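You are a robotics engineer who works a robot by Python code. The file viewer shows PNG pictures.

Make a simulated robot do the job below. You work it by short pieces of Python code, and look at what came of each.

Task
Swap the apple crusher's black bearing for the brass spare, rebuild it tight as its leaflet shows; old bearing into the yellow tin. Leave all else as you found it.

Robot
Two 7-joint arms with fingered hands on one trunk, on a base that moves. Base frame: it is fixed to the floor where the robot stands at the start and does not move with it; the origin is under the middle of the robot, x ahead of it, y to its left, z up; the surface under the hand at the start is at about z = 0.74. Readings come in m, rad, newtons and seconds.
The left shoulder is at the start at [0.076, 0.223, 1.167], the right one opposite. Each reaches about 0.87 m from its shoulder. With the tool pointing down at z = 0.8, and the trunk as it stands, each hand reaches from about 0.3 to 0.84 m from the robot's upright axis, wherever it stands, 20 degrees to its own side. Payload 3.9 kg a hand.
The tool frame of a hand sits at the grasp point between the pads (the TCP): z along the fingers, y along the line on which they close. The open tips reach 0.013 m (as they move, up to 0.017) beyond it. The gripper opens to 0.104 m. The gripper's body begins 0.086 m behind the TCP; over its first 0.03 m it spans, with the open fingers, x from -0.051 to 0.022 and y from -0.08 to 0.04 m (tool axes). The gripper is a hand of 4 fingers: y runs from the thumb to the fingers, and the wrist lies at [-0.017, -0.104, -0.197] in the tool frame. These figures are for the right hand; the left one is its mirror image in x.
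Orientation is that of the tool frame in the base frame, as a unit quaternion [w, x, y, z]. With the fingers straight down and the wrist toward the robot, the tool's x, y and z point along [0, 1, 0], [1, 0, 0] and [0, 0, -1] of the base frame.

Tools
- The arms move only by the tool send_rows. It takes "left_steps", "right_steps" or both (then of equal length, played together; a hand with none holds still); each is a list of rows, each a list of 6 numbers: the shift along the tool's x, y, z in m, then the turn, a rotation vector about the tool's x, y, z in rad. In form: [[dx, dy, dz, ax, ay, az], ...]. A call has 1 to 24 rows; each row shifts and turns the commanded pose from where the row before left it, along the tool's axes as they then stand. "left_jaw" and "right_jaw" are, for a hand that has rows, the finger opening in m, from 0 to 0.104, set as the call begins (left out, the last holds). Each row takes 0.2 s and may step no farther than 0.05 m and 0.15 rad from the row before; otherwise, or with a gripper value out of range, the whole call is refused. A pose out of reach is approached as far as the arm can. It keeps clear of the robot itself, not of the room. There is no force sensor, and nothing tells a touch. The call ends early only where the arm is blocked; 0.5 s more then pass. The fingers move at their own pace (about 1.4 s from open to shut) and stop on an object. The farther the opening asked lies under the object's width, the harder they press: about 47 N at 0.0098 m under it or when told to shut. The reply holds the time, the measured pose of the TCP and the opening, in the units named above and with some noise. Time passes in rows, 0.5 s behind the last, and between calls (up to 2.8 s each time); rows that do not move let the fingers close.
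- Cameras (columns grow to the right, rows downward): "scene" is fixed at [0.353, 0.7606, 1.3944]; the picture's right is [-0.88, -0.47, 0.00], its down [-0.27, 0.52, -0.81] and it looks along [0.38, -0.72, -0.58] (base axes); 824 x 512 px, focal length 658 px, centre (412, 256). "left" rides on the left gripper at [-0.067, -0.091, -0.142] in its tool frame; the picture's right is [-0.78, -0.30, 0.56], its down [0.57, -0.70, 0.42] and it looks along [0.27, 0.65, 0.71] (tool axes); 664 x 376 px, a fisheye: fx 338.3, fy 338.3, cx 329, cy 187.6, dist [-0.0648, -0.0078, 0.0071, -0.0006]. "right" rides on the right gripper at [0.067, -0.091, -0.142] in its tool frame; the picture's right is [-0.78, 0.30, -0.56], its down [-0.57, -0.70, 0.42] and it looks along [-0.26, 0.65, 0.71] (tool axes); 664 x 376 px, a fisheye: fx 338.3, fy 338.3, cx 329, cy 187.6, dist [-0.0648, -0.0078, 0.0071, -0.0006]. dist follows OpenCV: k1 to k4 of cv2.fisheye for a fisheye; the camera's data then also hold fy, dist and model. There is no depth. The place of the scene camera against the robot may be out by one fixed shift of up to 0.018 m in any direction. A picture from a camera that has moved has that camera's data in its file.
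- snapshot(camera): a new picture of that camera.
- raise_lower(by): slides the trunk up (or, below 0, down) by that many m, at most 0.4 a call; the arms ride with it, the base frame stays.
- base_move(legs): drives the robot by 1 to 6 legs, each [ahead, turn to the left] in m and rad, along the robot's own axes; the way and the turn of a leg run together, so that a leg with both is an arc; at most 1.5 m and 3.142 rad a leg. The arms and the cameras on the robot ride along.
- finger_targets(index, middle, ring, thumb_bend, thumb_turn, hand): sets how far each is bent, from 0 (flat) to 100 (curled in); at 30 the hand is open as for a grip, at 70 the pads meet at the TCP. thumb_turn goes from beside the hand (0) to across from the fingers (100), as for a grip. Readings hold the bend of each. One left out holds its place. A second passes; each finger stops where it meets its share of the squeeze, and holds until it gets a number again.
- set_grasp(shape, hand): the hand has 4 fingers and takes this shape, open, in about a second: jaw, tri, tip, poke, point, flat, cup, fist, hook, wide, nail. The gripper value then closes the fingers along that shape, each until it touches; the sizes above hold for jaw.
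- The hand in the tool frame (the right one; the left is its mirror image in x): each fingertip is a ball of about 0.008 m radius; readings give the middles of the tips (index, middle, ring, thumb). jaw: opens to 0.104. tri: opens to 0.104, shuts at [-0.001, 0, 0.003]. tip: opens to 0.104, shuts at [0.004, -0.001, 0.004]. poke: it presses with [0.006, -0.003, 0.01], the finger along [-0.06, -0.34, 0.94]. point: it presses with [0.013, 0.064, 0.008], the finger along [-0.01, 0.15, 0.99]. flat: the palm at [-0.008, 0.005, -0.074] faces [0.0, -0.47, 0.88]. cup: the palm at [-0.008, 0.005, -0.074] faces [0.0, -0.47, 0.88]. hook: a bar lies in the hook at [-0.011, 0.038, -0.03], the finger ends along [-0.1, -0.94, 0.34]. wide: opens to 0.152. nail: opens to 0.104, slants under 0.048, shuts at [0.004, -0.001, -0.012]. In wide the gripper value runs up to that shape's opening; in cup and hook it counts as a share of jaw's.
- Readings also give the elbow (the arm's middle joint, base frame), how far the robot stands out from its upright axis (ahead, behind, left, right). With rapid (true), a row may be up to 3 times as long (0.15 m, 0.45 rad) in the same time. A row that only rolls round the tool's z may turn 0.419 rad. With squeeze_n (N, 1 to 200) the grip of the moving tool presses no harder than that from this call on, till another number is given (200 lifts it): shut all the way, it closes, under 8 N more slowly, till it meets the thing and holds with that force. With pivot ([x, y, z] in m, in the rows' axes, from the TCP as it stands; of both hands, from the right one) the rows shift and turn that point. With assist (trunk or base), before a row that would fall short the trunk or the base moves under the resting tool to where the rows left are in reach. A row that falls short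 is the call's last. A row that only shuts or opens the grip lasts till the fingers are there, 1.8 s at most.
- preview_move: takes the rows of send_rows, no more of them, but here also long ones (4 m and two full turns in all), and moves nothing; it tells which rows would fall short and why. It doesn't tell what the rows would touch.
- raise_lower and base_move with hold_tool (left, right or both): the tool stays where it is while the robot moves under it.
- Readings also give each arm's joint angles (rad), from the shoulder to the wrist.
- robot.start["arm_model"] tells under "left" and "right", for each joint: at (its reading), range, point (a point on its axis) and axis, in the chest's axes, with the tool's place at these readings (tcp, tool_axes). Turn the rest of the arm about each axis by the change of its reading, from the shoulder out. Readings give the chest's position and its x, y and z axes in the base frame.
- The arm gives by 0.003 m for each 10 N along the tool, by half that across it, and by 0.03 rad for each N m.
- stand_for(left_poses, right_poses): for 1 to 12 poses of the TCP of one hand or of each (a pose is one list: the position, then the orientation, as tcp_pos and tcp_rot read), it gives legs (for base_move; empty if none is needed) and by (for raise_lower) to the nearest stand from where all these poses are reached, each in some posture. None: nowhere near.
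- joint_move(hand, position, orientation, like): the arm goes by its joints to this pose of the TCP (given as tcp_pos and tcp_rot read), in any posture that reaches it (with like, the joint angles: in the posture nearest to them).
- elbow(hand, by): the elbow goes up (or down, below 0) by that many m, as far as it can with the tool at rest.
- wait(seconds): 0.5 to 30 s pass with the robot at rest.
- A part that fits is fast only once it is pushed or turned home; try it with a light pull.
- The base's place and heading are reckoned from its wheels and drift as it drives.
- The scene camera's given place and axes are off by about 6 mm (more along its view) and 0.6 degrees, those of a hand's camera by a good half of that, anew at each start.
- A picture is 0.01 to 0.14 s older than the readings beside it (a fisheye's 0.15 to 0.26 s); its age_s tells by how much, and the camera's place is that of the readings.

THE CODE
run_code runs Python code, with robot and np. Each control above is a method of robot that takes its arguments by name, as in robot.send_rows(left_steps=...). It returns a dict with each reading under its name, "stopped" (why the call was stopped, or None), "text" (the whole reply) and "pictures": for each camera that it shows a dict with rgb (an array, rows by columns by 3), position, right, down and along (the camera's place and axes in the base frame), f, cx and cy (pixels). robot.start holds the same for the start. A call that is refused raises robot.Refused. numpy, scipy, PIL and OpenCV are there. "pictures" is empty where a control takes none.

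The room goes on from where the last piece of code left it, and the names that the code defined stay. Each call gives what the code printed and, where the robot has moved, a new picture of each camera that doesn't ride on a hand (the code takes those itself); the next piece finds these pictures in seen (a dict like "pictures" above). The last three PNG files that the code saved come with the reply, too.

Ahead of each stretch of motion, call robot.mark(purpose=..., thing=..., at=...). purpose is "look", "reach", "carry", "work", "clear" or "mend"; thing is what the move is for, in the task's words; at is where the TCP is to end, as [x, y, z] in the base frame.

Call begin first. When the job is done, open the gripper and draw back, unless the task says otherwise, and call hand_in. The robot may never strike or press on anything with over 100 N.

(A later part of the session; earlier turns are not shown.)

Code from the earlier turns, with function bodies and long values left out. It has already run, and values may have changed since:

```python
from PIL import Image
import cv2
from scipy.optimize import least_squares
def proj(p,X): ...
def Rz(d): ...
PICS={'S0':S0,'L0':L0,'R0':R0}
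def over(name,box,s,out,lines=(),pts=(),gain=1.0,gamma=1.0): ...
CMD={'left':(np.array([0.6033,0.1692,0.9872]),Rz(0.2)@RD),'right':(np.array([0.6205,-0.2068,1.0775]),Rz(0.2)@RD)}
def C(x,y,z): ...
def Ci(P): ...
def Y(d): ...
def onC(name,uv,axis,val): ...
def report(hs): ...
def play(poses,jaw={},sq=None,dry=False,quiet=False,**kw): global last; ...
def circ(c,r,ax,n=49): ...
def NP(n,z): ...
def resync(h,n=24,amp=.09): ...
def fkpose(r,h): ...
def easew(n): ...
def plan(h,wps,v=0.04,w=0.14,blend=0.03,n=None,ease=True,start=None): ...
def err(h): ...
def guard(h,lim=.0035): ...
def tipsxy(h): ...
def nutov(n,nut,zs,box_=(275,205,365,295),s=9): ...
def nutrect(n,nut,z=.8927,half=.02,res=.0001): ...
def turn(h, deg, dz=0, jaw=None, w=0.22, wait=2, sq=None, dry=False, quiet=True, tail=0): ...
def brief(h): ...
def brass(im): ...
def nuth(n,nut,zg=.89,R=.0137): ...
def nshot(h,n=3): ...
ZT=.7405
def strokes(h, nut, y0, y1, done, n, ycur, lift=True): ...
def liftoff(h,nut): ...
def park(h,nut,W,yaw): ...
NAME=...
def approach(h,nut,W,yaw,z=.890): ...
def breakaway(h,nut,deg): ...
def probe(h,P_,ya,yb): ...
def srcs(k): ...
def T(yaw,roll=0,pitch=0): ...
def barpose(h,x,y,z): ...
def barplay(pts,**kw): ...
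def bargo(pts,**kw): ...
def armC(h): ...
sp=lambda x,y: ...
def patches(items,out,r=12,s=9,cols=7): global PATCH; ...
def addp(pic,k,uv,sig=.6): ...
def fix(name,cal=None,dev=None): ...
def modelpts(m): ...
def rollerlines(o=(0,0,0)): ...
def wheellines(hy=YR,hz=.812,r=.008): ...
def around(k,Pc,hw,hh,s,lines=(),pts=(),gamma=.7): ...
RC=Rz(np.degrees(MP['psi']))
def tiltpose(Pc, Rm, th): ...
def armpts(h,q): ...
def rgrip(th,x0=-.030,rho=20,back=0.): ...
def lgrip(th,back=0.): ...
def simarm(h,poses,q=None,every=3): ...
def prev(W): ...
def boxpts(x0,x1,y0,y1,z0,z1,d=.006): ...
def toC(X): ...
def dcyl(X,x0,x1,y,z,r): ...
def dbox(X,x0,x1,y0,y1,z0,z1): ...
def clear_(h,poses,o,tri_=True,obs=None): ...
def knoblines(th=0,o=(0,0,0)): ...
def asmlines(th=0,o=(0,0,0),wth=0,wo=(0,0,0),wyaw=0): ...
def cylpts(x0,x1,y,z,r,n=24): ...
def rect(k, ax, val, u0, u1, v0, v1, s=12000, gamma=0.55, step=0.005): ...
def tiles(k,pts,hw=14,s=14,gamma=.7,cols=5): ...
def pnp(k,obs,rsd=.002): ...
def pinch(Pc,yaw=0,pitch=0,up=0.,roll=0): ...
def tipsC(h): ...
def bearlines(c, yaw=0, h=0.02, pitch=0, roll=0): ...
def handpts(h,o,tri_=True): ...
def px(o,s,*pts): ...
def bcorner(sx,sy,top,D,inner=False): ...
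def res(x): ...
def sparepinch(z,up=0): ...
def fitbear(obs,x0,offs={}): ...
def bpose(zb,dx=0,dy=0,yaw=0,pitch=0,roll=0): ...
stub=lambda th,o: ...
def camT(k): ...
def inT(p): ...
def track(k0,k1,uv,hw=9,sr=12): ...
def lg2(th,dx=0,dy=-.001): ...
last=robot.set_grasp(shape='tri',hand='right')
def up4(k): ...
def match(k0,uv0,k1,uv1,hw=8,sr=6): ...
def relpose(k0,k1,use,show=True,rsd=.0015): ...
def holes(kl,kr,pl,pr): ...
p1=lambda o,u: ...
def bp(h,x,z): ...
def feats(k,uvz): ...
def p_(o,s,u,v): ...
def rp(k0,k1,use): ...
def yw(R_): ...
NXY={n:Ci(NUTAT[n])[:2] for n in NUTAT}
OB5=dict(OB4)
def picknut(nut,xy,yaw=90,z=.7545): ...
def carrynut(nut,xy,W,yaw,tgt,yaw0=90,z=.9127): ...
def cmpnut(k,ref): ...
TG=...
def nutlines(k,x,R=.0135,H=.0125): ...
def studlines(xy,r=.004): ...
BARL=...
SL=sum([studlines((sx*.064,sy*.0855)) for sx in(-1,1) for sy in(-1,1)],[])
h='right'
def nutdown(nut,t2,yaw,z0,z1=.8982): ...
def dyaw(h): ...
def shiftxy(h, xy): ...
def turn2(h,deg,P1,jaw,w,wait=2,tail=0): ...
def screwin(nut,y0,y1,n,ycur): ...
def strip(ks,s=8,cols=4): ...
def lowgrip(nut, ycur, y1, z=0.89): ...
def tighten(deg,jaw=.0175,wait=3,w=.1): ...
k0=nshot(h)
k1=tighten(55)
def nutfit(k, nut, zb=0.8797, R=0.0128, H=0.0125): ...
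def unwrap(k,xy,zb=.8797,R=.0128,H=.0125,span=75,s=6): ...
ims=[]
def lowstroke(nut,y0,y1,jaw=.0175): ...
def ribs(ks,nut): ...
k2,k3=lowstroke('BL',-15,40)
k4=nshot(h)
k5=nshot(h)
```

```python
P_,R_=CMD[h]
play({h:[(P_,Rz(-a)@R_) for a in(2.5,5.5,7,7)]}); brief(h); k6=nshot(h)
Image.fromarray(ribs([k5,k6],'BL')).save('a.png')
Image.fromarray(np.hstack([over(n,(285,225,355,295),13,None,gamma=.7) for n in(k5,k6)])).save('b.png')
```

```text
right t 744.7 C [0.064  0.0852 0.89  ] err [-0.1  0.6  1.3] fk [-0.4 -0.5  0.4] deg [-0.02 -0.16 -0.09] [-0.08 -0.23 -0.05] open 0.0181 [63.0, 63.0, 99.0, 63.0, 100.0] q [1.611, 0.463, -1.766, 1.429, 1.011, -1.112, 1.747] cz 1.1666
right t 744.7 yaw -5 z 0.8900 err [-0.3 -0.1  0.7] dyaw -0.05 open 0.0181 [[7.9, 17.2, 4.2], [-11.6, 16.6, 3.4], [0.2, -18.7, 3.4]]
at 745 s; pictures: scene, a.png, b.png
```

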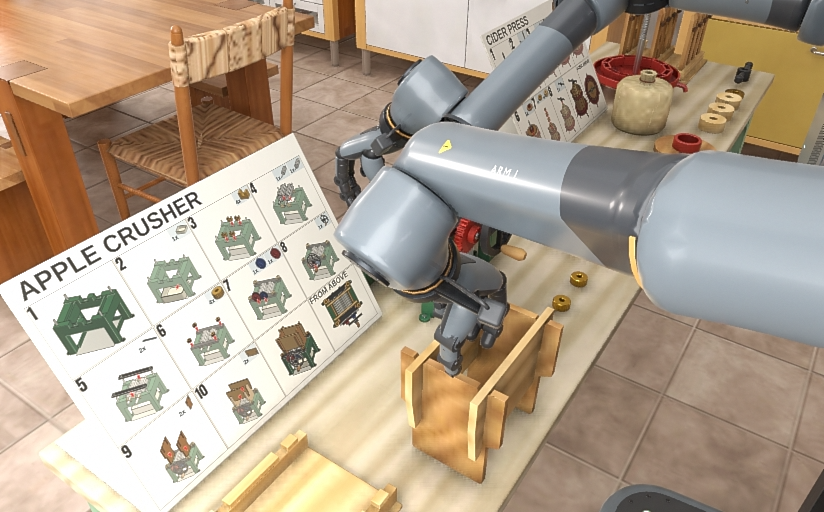

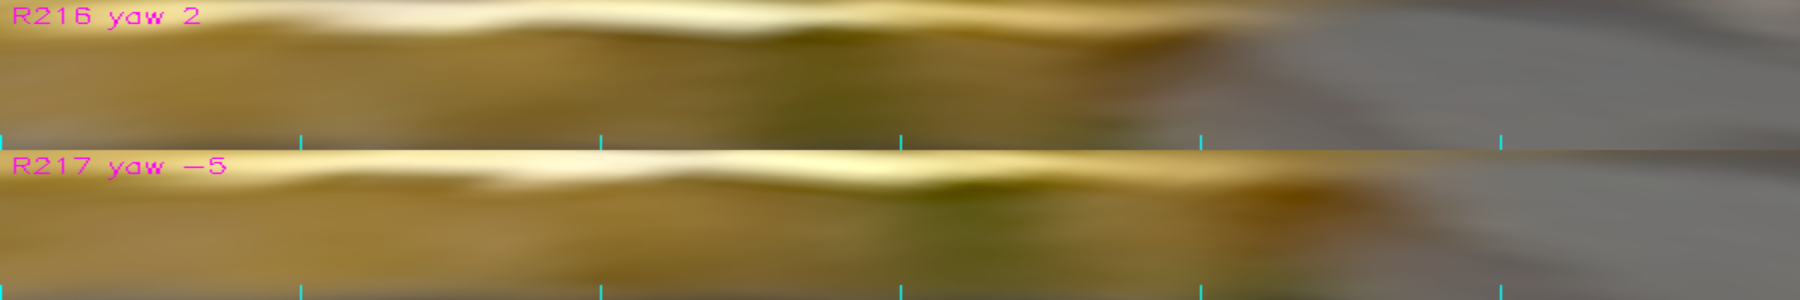

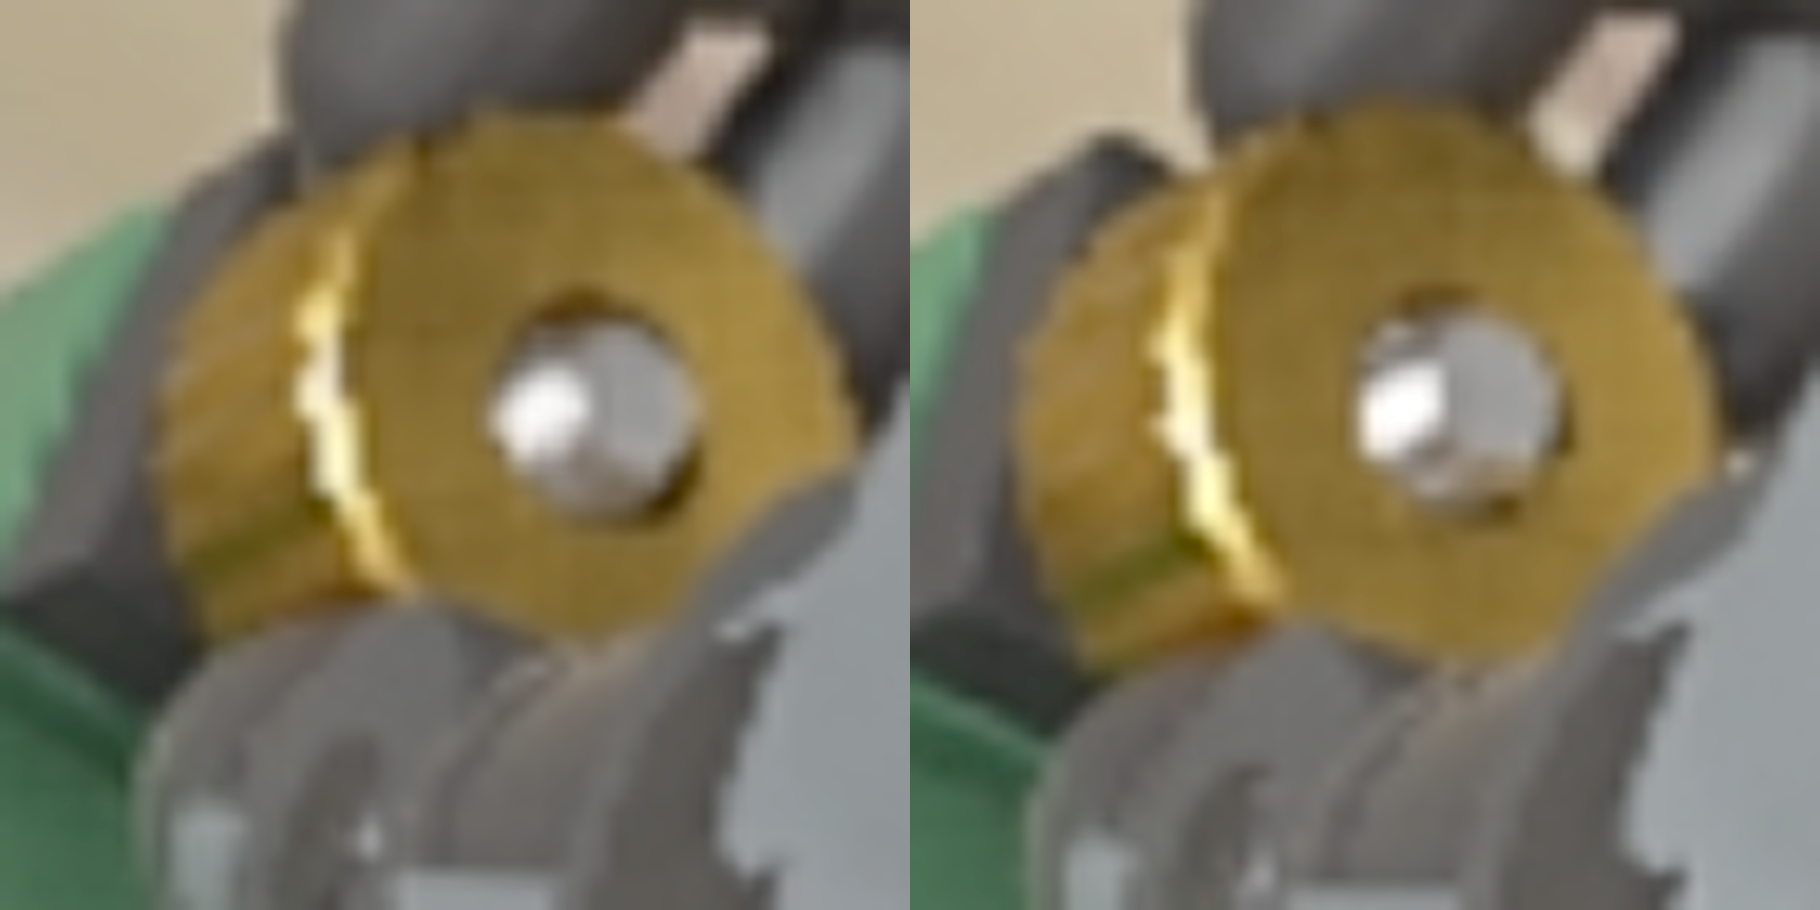

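```python
kk=[k6]
for i in range(2):
    P_,R_=CMD[h]; play({h:[(P_,Rz(-a)@R_) for a in(2.5,5,5)]},quiet=True); brief(h); kk.append(nshot(h))
Image.fromarray(ribs(kk,'BL')).save('a.png')
Image.fromarray(np.hstack([over(n,(285,225,355,295),9,None,gamma=.7) for n in kk])).save('b.png')
```

```text
right t 745.8 yaw -10 z 0.8900 err [ 0.  -0.9  0.4] dyaw -0.19 open 0.0181 [[7.9, 17.2, 4.2], [-10.8, 18.7, 3.0], [0.6, -19.3, 2.4]]
right t 746.9 yaw -15 z 0.8900 err [ 0.5 -0.2  1.1] dyaw 0.23 open 0.0182 [[8.4, 16.1, 4.0], [-9.6, 18.8, 5.8], [-2.4, -19.9, 3.3]]
at 747 s; pictures: scene, a.png, b.png
```

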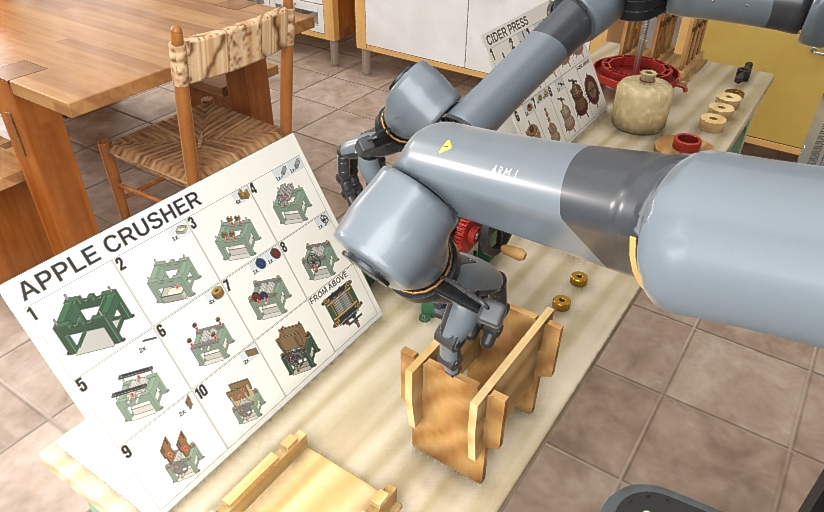

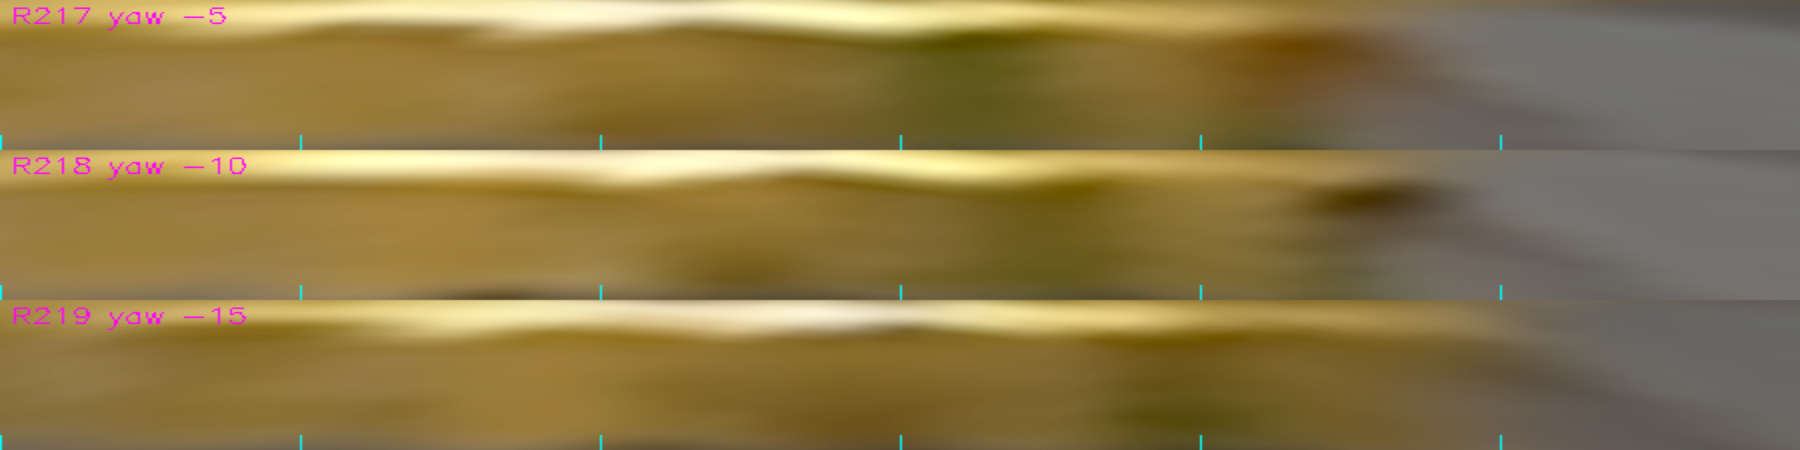

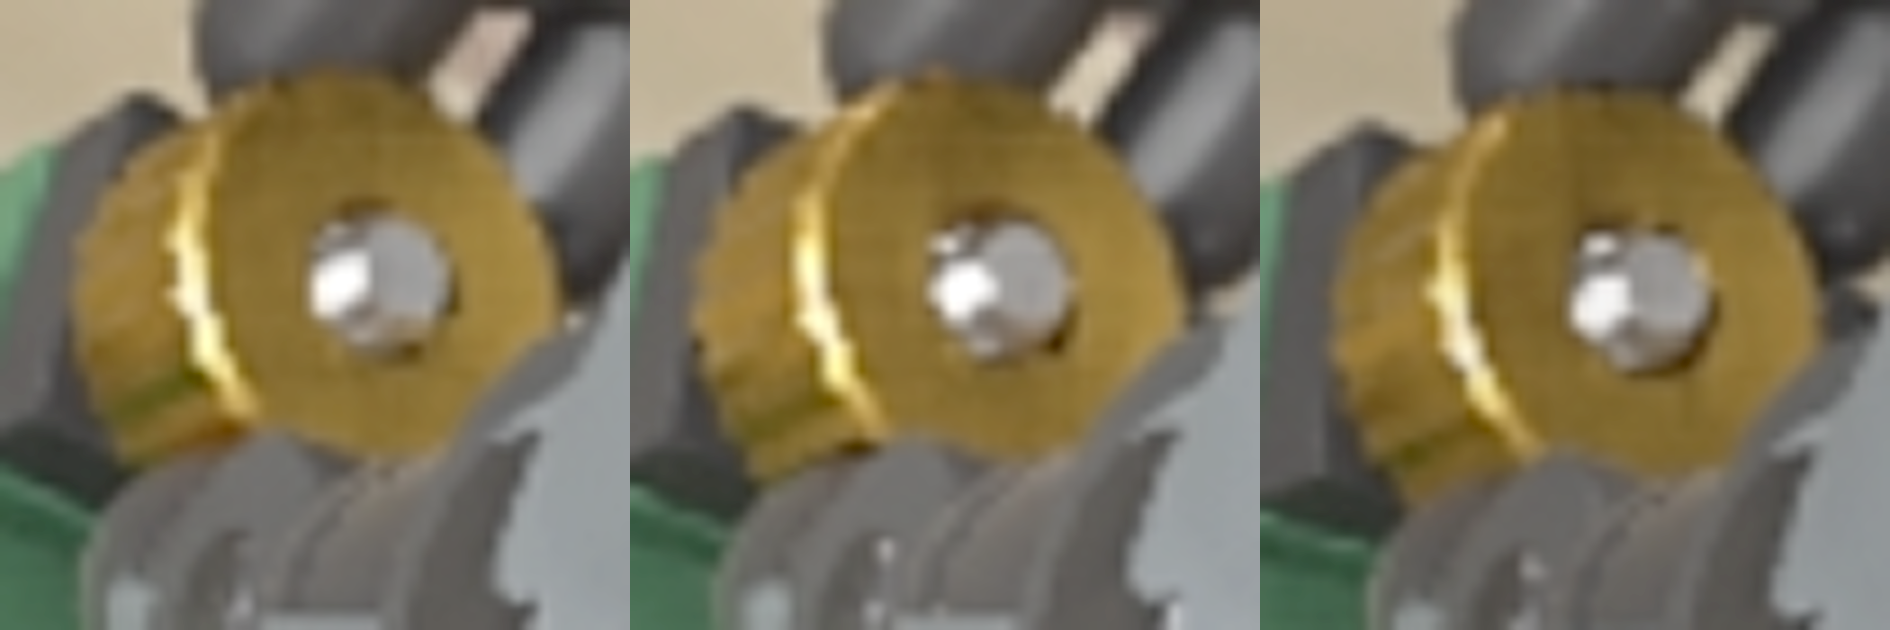

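```python
print(last['right_elbow'],last['right_joint angles'])
def pathto(nut,yaw,src,y_src):
    xy=NXY[nut]; s=TG[src]
    W=[(C(*s,.935),Y(y_src)),(C(s[0]-.06,s[1]*.9+xy[1]*.1,.955),Y(y_src+(yaw-y_src)*.2)),(C(-.19,xy[1]*.85+s[1]*.15,.95),Y(y_src+(yaw-y_src)*.75)),(C(*xy,.88),Y(yaw)),(C(*xy,.775),Y(yaw))]
    return plan(h,W,blend=.04)
def pathback(nut,yaw,y1,start):
    xy=NXY[nut]; t=TG[nut]
    W=[(C(*xy,.83),Y(yaw)),(C(*xy,.93),Y(yaw+(y1-yaw)*.3)),(C(-.15,(xy[1]+t[1])/2,.96),Y(yaw+(y1-yaw)*.6)),(C(*t,.95),Y(y1-(y1-yaw)*.05)),(C(*t,.9157),Y(y1))]
    return plan(h,W,blend=.04,start=start)
for yaw in(90,45):
    p1=pathto('FL',yaw,'BL',-15); p2=pathback('FL',yaw,225,p1[-1]); print(yaw,len(p1),len(p2))
    simarm(h,p1+p2,every=6); prev({h:p1+p2}); clear_(h,p1,.037,True,obs=OB5); clear_(h,p2,.02,True,obs=OB5)
```

```text
[0.5078, -0.2171, 1.1922] [1.609, 0.401, -1.749, 1.367, 1.04, -1.229, 1.864]
90 18 20
right 0 [0.064 0.085 0.91 ] e 0.0000 [ 1.63  0.42 -1.72  1.38  1.08 -1.25  1.84] elb [-0.197 -0.205  1.203] wr [-0.041  0.096  1.106]
right 6 [-0.077  0.061  0.953] e 0.0000 [ 1.67  0.91 -1.72  2.14  0.89 -0.95  1.46] elb [-0.222 -0.337  1.252] wr [-0.159 -0.006  1.149]
right 12 [-0.209  0.03   0.913] e 0.0000 [ 1.67  1.13 -1.9   2.44  0.93 -0.49  0.72] elb [-0.254 -0.393  1.258] wr [-0.215 -0.076  1.11 ]
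right 18 [-0.226  0.026  0.795] e 0.0000 [ 1.4   0.96 -1.98  2.23  0.72 -0.35  0.52] elb [-0.232 -0.375  1.179] wr [-0.209 -0.079  0.991]
right 24 [-0.216  0.03   0.926] e 0.0000 [ 2.25  0.67 -2.51  1.98  0.28  0.71  0.9 ] elb [-0.258 -0.245  1.372] wr [-0.132 -0.036  1.122]
right 30 [-0.134  0.061  0.957] e 0.0000 [ 2.12  0.3  -2.46  1.23  0.03  1.46  0.53] elb [-0.238 -0.148  1.318] wr [-0.03   0.077  1.153]
right 36 [-0.064  0.086  0.924] e 0.0029 [ 1.78 -0.1  -2.52  0.33 -0.36  1.96 -0.13] elb [-0.242 -0.074  1.181] wr [-0.003  0.168  1.121]
right 37 [-0.064  0.086  0.916] e 0.0026 [ 1.76 -0.12 -2.52  0.3  -0.38  1.96 -0.16] elb [-0.244 -0.073  1.174] wr [-0.005  0.17   1.113]
38 ['every row is in reach']
right {'red': (0.0465, 7), 'frame': (0.0291, 0), 'studs': (0.0137, 0), 'hopper': (0.0881, 13), 'table': (0.0235, 17), 'lroll': (0.0359, 0), 'wheel': (0.0398, 7), 'hub': (0.0429, 17), 'knob': (0.0309, 16), 'rroll': (0.071, 0), 'ring': (0.1262, 17), 'leaflet': (0.1243, 0)}
right {'red': (0.0189, 19), 'frame': (0.035, 19), 'studs': (0.01, 19), 'hopper': (0.0852, 2), 'table': (0.043, 0), 'lroll': (0.0312, 19), 'wheel': (0.0475, 19), 'hub': (0.0429, 0), 'knob': (0.0309, 0), 'rroll': (0.0677, 19), 'ring': (0.1315, 0), 'leaflet': (0.1065, 19)}
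45 14 26
right 0 [0.064 0.085 0.909] e 0.0000 [ 1.63  0.42 -1.72  1.38  1.07 -1.25  1.84] elb [-0.197 -0.205  1.203] wr [-0.041  0.096  1.106]
right 6 [-0.142  0.046  0.951] e 0.0000 [ 1.69  0.94 -1.74  2.36  0.81 -1.15  1.75] elb [-0.226 -0.343  1.256] wr [-0.233 -0.009  1.148]
right 12 [-0.226  0.026  0.783] e 0.0000 [ 0.33  0.72 -1.19  2.27  0.11 -1.17  0.78] elb [-0.384 -0.393  0.95 ] wr [-0.288 -0.06   0.979]
right 18 [-0.226  0.026  0.88 ] e 0.0000 [ 0.58  0.88 -1.02  2.45  0.75 -1.15  0.35] elb [-0.323 -0.415  1.016] wr [-0.242 -0.079  1.077]
right 24 [-0.198  0.037  0.94 ] e 0.0000 [ 0.94  0.82 -0.88  2.15  1.68 -1.29 -0.6 ] elb [-0.252 -0.374  1.078] wr [-0.134 -0.047  1.137]
right 30 [-0.134  0.061  0.957] e 0.0000 [ 1.23  0.46 -0.92  1.51  1.94 -1.8  -1.44] elb [-0.205 -0.252  1.112] wr [-0.029  0.05   1.153]
right 36 [-0.072  0.083  0.949] e 0.0001 [ 1.77  0.06 -1.63  0.73  2.28 -1.96 -2.59] elb [-0.229 -0.098  1.213] wr [0.009 0.152 1.146]
right 39 [-0.064  0.086  0.916] e 0.0001 [ 1.78 -0.08 -1.83  0.61  2.29 -1.93 -2.89] elb [-0.247 -0.066  1.196] wr [-0.002  0.172  1.112]
40 ['every row is in reach']
right {'red': (0.0451, 6), 'frame': (0.0287, 0), 'studs': (0.0136, 0), 'hopper': (0.0903, 10), 'table': (0.0235, 13), 'lroll': (0.0357, 0), 'wheel': (0.0404, 9), 'hub': (0.0412, 13), 'knob': (0.0315, 12), 'rroll': (0.0708, 0), 'ring': (0.1337, 13), 'leaflet': (0.1241, 0)}
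right {'red': (0.0189, 25), 'frame': (0.035, 25), 'studs': (0.01, 25), 'hopper': (0.0847, 3), 'table': (0.0427, 0), 'lroll': (0.0312, 25), 'wheel': (0.0425, 0), 'hub': (0.0436, 0), 'knob': (0.0315, 0), 'rroll': (0.0677, 25), 'ring': (0.1392, 0), 'leaflet': (0.1065, 25)}
at 747 s; pictures: scene
```

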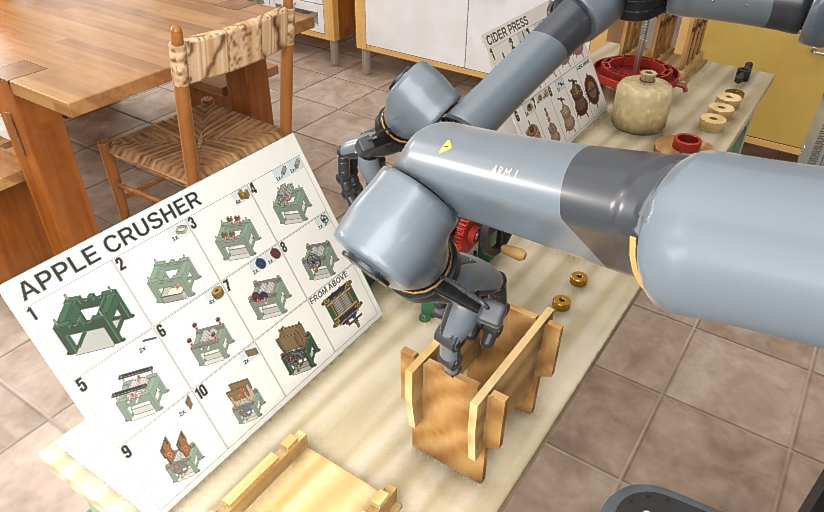

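```python
def leave(nut,yaw,z=.93):
    robot.mark(purpose='clear',thing=NAME[nut],at=list(C(*TG[nut],z)))
    P_,R_=CMD[h]; play({h:[(P_,R_),(P_,R_)]+[(C(*TG[nut],zz),R_) for zz in(.894,.905,.92,z)]},jaw={h:.037},quiet=True); brief(h)
leave('BL',-15)
robot.mark(purpose='reach',thing=NAME['FL'],at=list(C(*NXY['FL'],.754)))
last=robot.elbow(hand='right',by=-.17); print(last['right_elbow'],last['right_joint angles']); resync(h,16)
kb=nshot(h); Image.fromarray(over(kb,(0,0,664,376),2.5,None,gamma=.7)).save('a.png')
def pathto(nut,yaw,src,y_src):
    xy=NXY[nut]; s=TG[src]
    W=[(C(s[0]-.05,s[1]*.9+xy[1]*.1,.955),Y(y_src+(yaw-y_src)*.2)),(C(-.19,xy[1]*.85+s[1]*.15,.95),Y(y_src+(yaw-y_src)*.75)),(C(*xy,.88),Y(yaw)),(C(*xy,.775),Y(yaw))]
    return plan(h,W,blend=.04)
p1=pathto('FL',90,'BL',-15); p2=pathback('FL',90,225,p1[-1]); simarm(h,p1+p2,every=6); prev({h:p1+p2}); clear_(h,p1,.037,True,obs=OB5)
```

```text
right t 749.4 yaw -15 z 0.9300 err [-0.9  0.   0.2] dyaw -0.20 open 0.0373 [[9.5, 26.5, 4.3], [-11.1, 25.8, 4.2], [0.0, -26.7, 2.9]]
[0.4695, -0.1952, 1.0514] [1.073, 0.164, -0.913, 1.26, 0.309, -1.635, 1.381]
resync right 16 [-1.6 -0.5 -0.3] [ 0.02 -0.04 -0.19] res 0.00015
right 0 [0.054 0.084 0.934] e 0.0000 [ 1.05  0.2  -0.9   1.35  0.32 -1.65  1.33] elb [-0.234 -0.197  1.042] wr [-0.052  0.088  1.131]
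right 6 [-0.084  0.058  0.953] e 0.0000 [ 0.77  0.52 -0.85  2.09  0.55 -1.54  0.79] elb [-0.27  -0.313  1.001] wr [-0.162 -0.014  1.149]
right 12 [-0.211  0.029  0.909] e 0.0000 [ 0.54  0.76 -0.83  2.41  0.93 -1.3   0.12] elb [-0.323 -0.391  0.992] wr [-0.214 -0.076  1.105]
right 18 [-0.226  0.026  0.795] e 0.0000 [ 0.42  0.76 -0.99  2.24  0.9  -1.08 -0.22] elb [-0.355 -0.398  0.971] wr [-0.209 -0.079  0.991]
right 24 [-0.216  0.03   0.926] e 0.0000 [ 0.84  0.7  -0.8   2.12  1.69 -1.49 -0.81] elb [-0.26  -0.355  1.042] wr [-0.132 -0.036  1.122]
right 30 [-0.134  0.061  0.957] e 0.0000 [ 1.26  0.37 -0.92  1.43  1.91 -1.96 -1.65] elb [-0.205 -0.226  1.111] wr [-0.03   0.077  1.153]
right 36 [-0.064  0.086  0.924] e 0.0000 [ 1.79 -0.06 -1.8   0.61  2.29 -1.95 -2.86] elb [-0.246 -0.069  1.199] wr [-0.    0.17  1.12]
right 37 [-0.064  0.086  0.916] e 0.0001 [ 1.77 -0.07 -1.81  0.61  2.27 -1.94 -2.89] elb [-0.246 -0.068  1.195] wr [-0.002  0.172  1.112]
38 ['every row is in reach']
right {'red': (0.0461, 6), 'frame': (0.0535, 0), 'studs': (0.0276, 0), 'hopper': (0.0876, 13), 'table': (0.0235, 17), 'lroll': (0.0471, 0), 'wheel': (0.0391, 7), 'hub': (0.0429, 17), 'knob': (0.0309, 16), 'rroll': (0.0817, 0), 'ring': (0.1262, 17), 'leaflet': (9.0, 0)}
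at 751 s; pictures: scene, a.png
```

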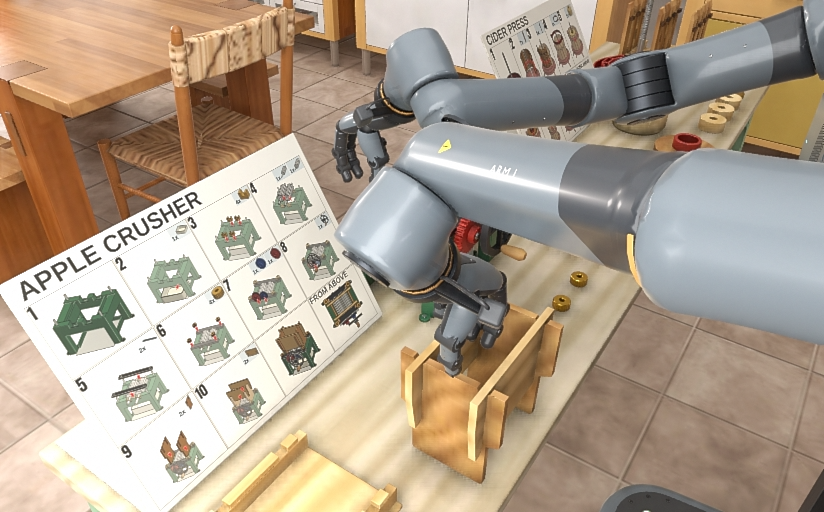

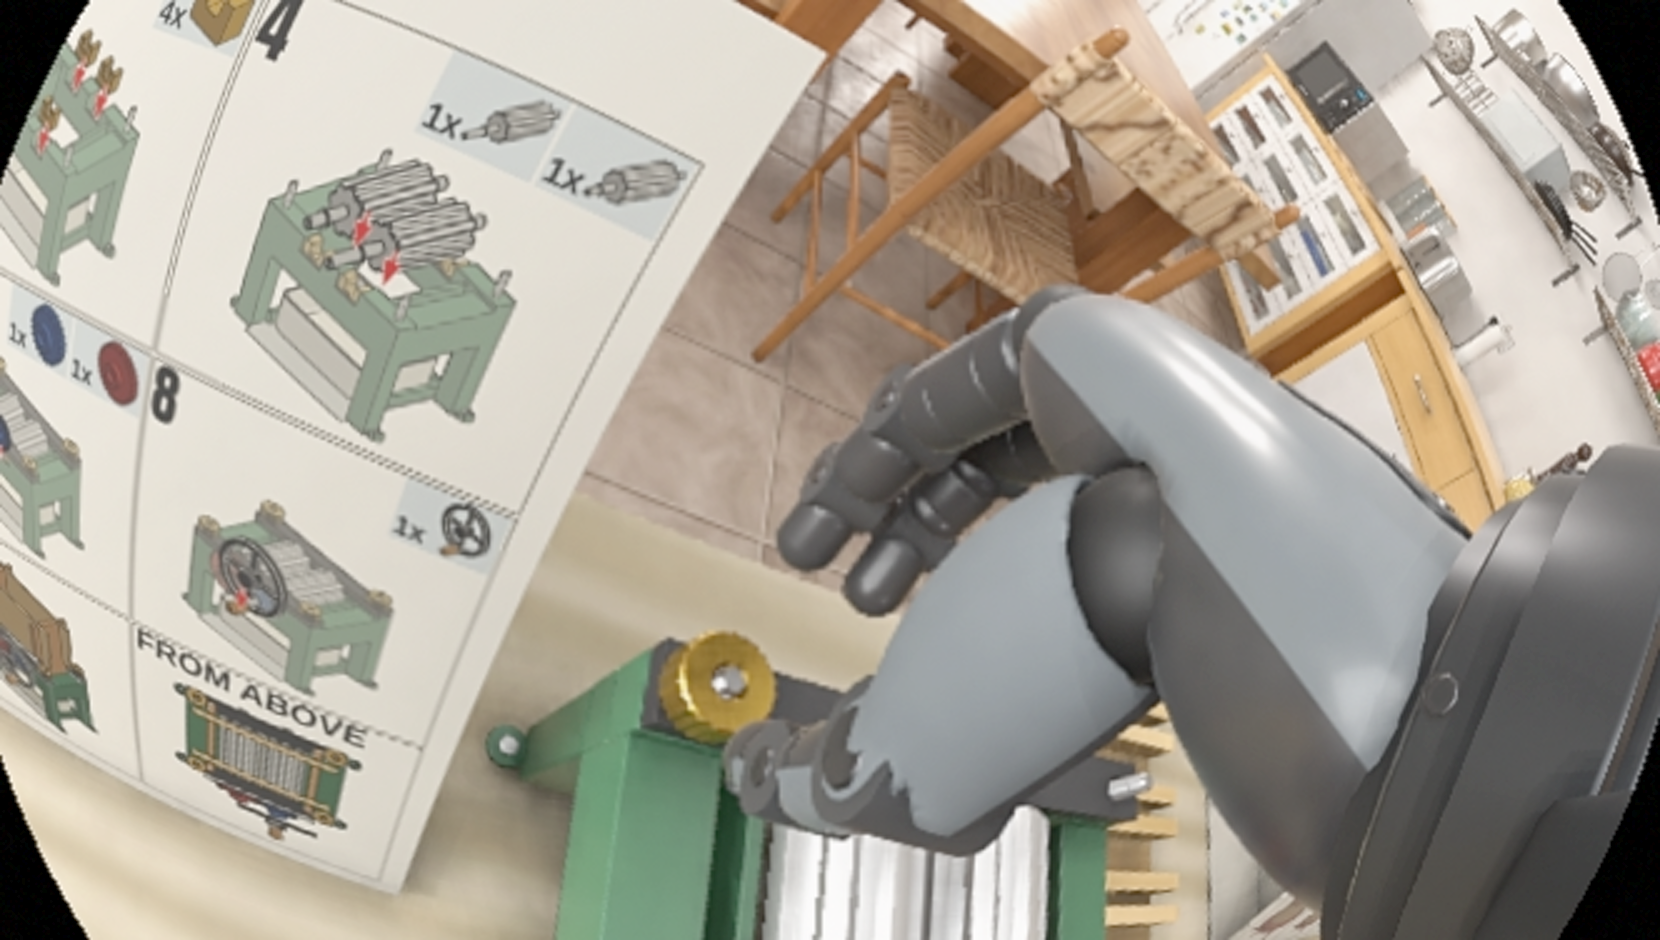

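```python
play({h:p1+[p1[-1]]},quiet=True); brief(h); k=nshot(h)
xy=nutfit.__globals__['NXY']['FL']
def tablenut(k,nut):
    c=fix(k); best=None
    old=NP
    globals()['NP']=lambda n,z: C(*NXY[n],z)
    try: return nutfit(k,nut,zb=ZT,R=.0132)
    finally: globals()['NP']=old
xy=tablenut(k,'FL'); print(k,xy.round(4),NXY['FL'].round(4)); assert np.linalg.norm(xy-NXY['FL'])<.004
Image.fromarray(around(k,C(*xy,.753),120,90,4,[circ((*xy,.753),.0132,2)])).save('b.png')
picknut('FL',xy,z=.754)
robot.mark(purpose='carry',thing=NAME['FL'],at=list(C(*TG['FL'],.8975)))
NXY['FL']=xy
ps=[(C(*xy,zz),Y(90)) for zz in(.757,.765)]; ps+=pathback('FL',90,225,ps[-1])+[(C(*TG['FL'],.9135),Y(225))]*3
assert play({h:ps},dry=True)
play({h:ps}); k=nshot(h); print(k)
Image.fromarray(np.vstack([np.hstack([over(n,(275,220,365,310),10,None,BARL+SL,gamma=.7) for n in(k,'R64')])])).save('a.png')
```

```text
right t 755.1 yaw 90 z 0.7750 err [-1.6  0.5 -0.3] dyaw -0.19 open 0.0373 [[9.5, 26.5, 4.3], [-11.1, 25.8, 4.2], [0.0, -26.7, 2.9]]
R221 [-0.2257  0.0296] [-0.2259  0.0257]
right t 756.2 yaw 90 z 0.7540 err [-0.8 -0.1 -0.8] dyaw -0.21 open 0.0372 [[9.5, 26.5, 4.3], [-11.1, 25.8, 4.2], [0.0, -26.7, 2.9]]
right t 757.7 yaw 90 z 0.7540 err [-0.7 -0.  -0.8] dyaw -0.21 open 0.0195 [[8.7, 16.1, 4.0], [-11.2, 16.2, 2.7], [0.1, -17.5, 2.6]]
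25 rows: ok
right t 763.7 C [-0.0643  0.086   0.9135] err [ 0.9  0.1 -0.5] fk [ 0.7 -0.8  1.5] deg [-0.15 -0.05 -0.25] [-0.14 -0.05 -0.33] open 0.0194 [64.0, 63.0, 99.0, 62.0, 100.0] q [1.696, -0.024, -1.574, 0.665, 2.04, -2.004, -2.813] cz 1.1596
R222
at 764 s; pictures: scene, b.png, a.png
```

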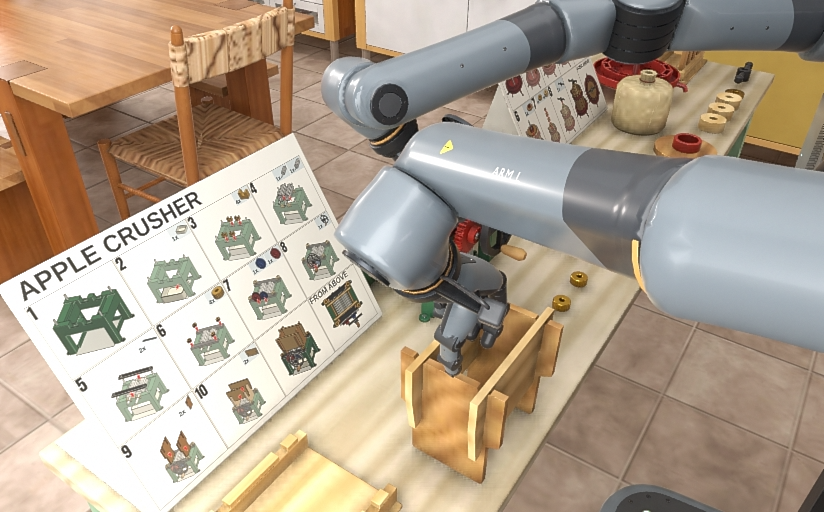

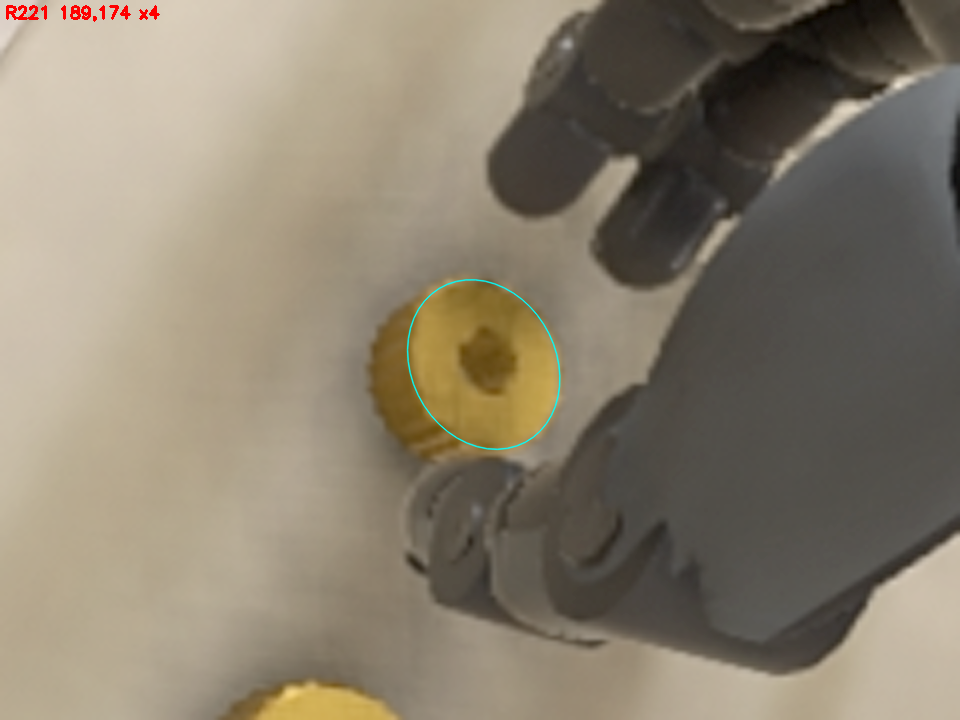

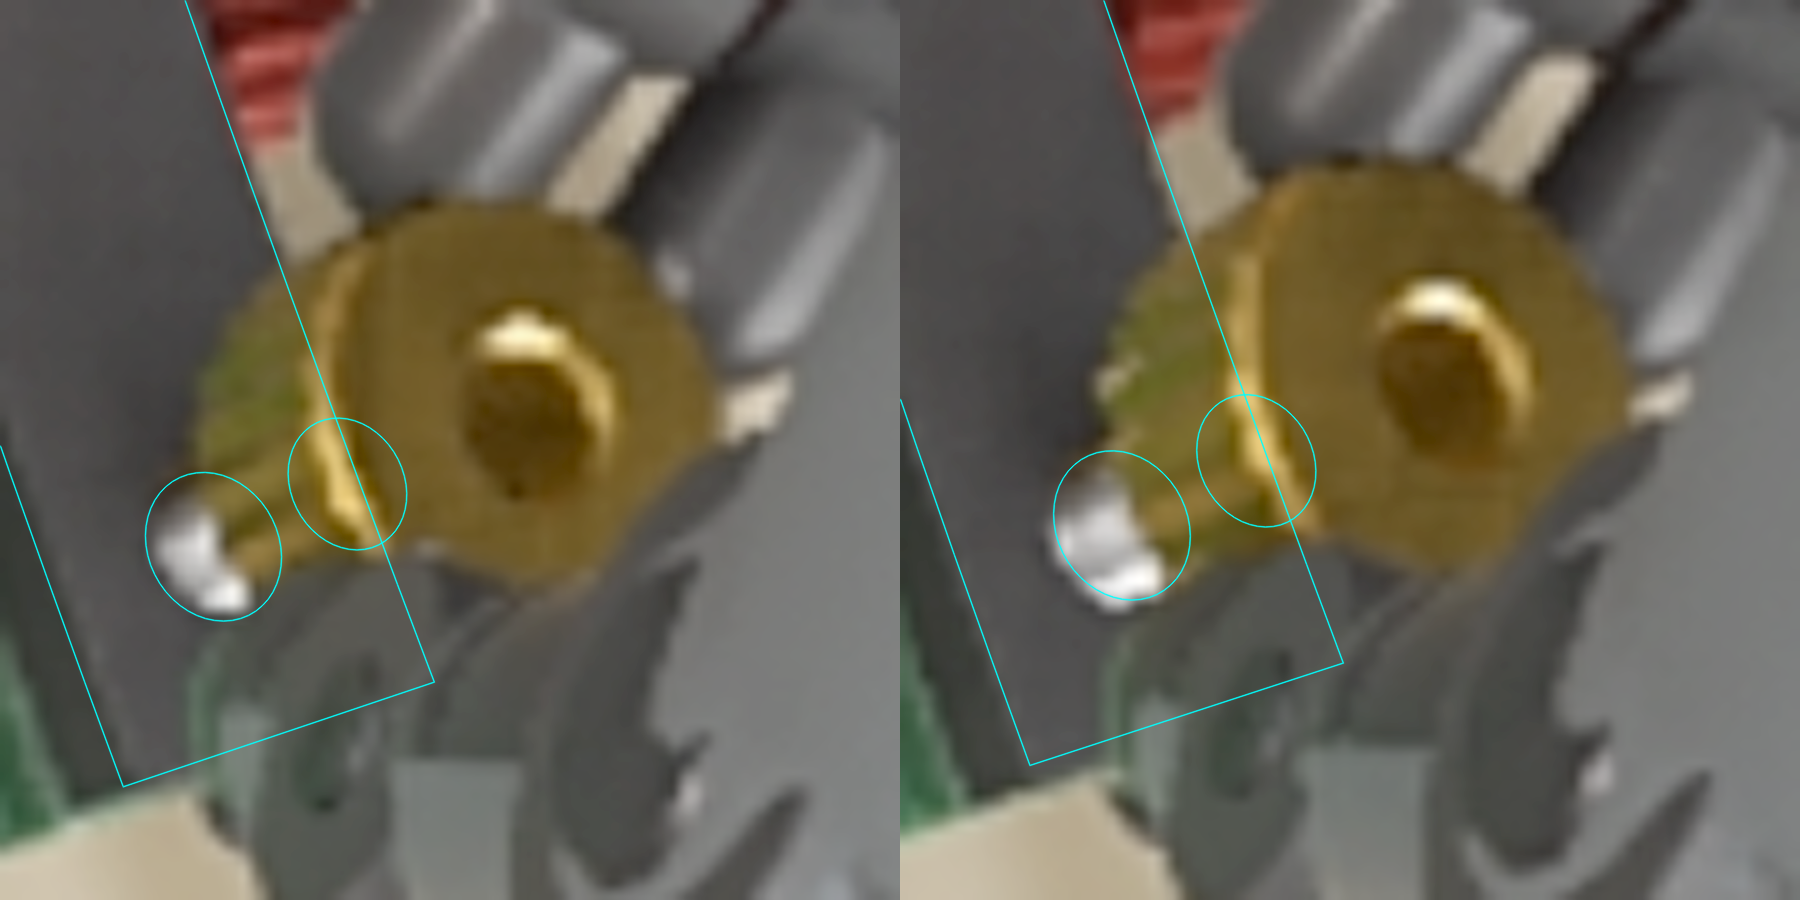

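```python
def nutoff(k,uvh,uvs,dz=-.0002):
    tp=Ci(PICS[k]['tp'][0]); a=onC(k,uvh,2,tp[2]+dz); b=onC(k,uvs,2,.8797); print(k,'tp',tp.round(4),'nut',a.round(4),'stud',b.round(4),'off',((a-b)[:2]*1000).round(1)); return (a-b)[:2]
o=(275,220)
nutoff(k,px(o,10,(533,412))[0],px(o,10,(213,550))[0]); nutoff('R64',px(o,10,(547,378))[0],px(o,10,(213,540))[0],.003)
print(tipsxy(h))
```

```text
R222 tp [-0.0635  0.0846  0.9144] nut [-0.0643  0.0863  0.9142] stud [-0.0639  0.0857  0.8797] off [-0.4  0.6]
R64 tp [-0.0634  0.0857  0.913 ] nut [-0.0633  0.0861  0.916 ] stud [-0.063   0.0863  0.8797] off [-0.3 -0.1]
[[7.4, 15.8, 4.0], [-11.0, 16.2, 3.5], [0.0, -19.2, 3.5]]
at 764 s; pictures: none, as the robot has not moved
```

```python
t2=TG['FL']+[.0005,-.0008]
play({h:[(C(*t2,z),Y(225)) for z in(.9125,.9105,.908,.9055,.904,.904,.904)]}); k=nshot(h); print(k)
Image.fromarray(cmpnut(k,('R222','R63'))).save('a.png')
```

```text
right t 767.8 C [-0.0638  0.0852  0.904 ] err [ 2.  -0.3  2.8] fk [ 1.7 -1.6  2.3] deg [-0.1  -0.21 -0.3 ] [-0.24 -0.09 -0.26] open 0.0182 [66.0, 65.0, 100.0, 62.0, 100.0] q [1.686, -0.028, -1.566, 0.656, 2.021, -2.007, -2.819] cz 1.1535
R223
at 768 s; pictures: scene, a.png
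```

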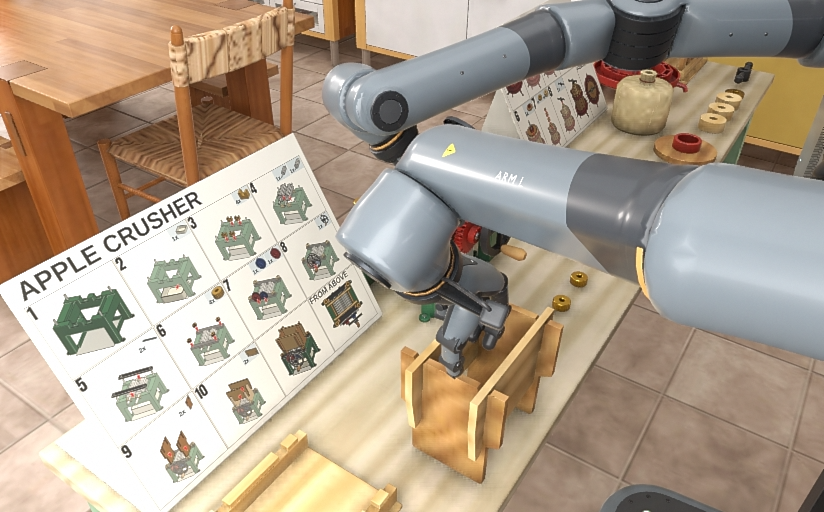

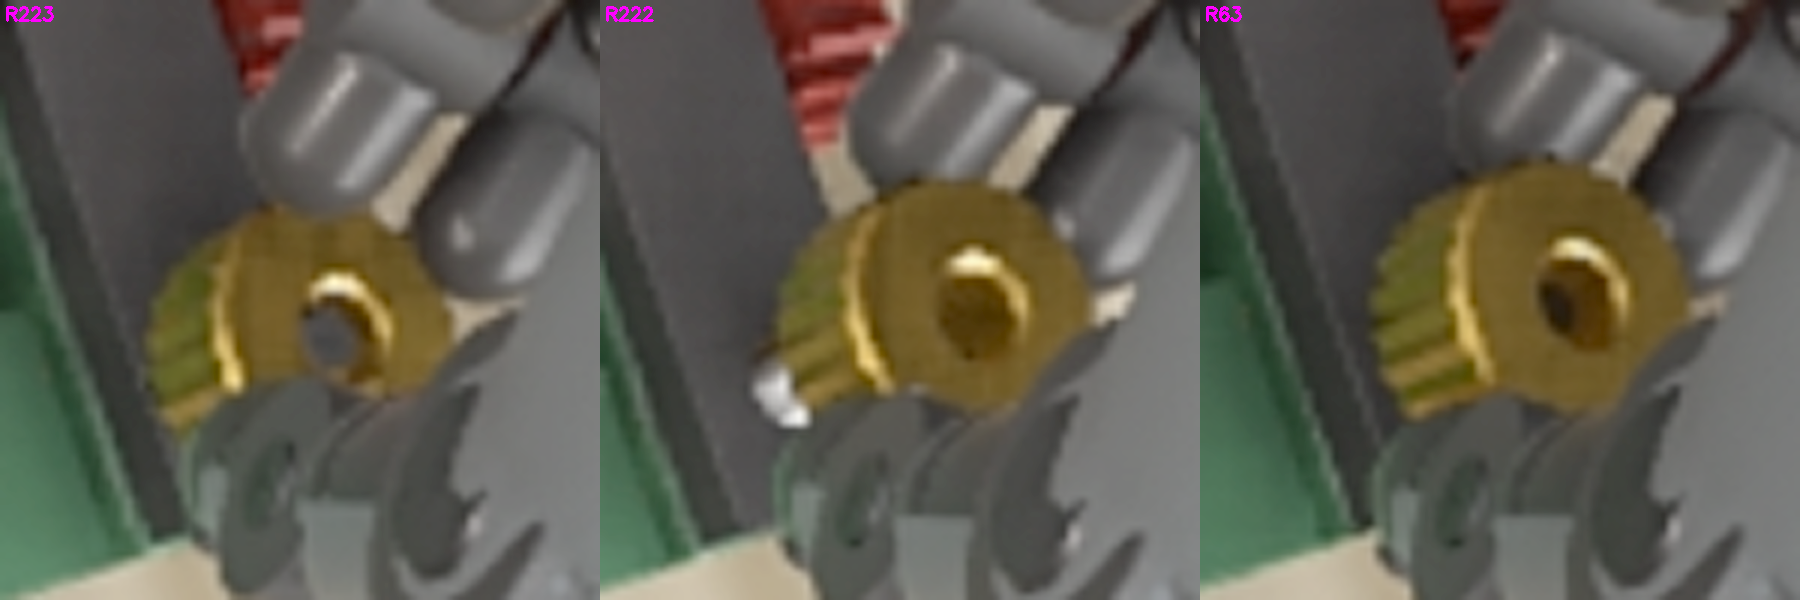

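```python
report(['left'])
robot.mark(purpose='work',thing=NAME['FL'],at=list(C(*TG['FL'],.890)))
P_,R_=CMD[h]
play({h:[(P_,R_),(P_,R_)]+[(C(*TG['FL'],z),Y(225)) for z in(.902,.899,.8975)]},jaw={h:.037},quiet=True); brief(h); guard(h,.004); k0=nshot(h)
turn(h,-255,dz=-.0022,jaw=.0185,w=.26,wait=3,tail=1); brief(h); k=nshot(h); print(k,last['right_elbow'],last['chest position'])
Image.fromarray(strip([k0,k,'R202'],s=10,cols=3)).save('a.png')
```

```text
left t 767.8 C [-0.2416  0.3084  0.9302] err [-2.1 -0.2  1.2] fk [-1.4 -1.2  1.3] deg [0.03 0.23 0.16] [-0.07  0.16  0.07] open 0.0385 [56.0, 56.0, 95.0, 55.0, 100.0] q [0.866, 1.934, -0.991, 2.21, 2.459, -1.087, -1.396] cz 1.1535
right t 771.9 yaw -135 z 0.8975 err [ 1.5 -1.   0.8] dyaw -0.22 open 0.0383 [[8.6, 26.6, 3.9], [-10.7, 26.3, 3.2], [0.4, -28.3, 3.1]]
right t 778.9 yaw -30 z 0.8953 err [0.5 1.  1. ] dyaw -0.19 open 0.0197 [[7.7, 15.6, 5.0], [-10.9, 15.8, 3.1], [0.2, -19.0, 2.1]]
R225 [0.5055, -0.2131, 1.2207] [0.1265, 0.0016, 1.1635]
at 779 s; pictures: scene, a.png
```

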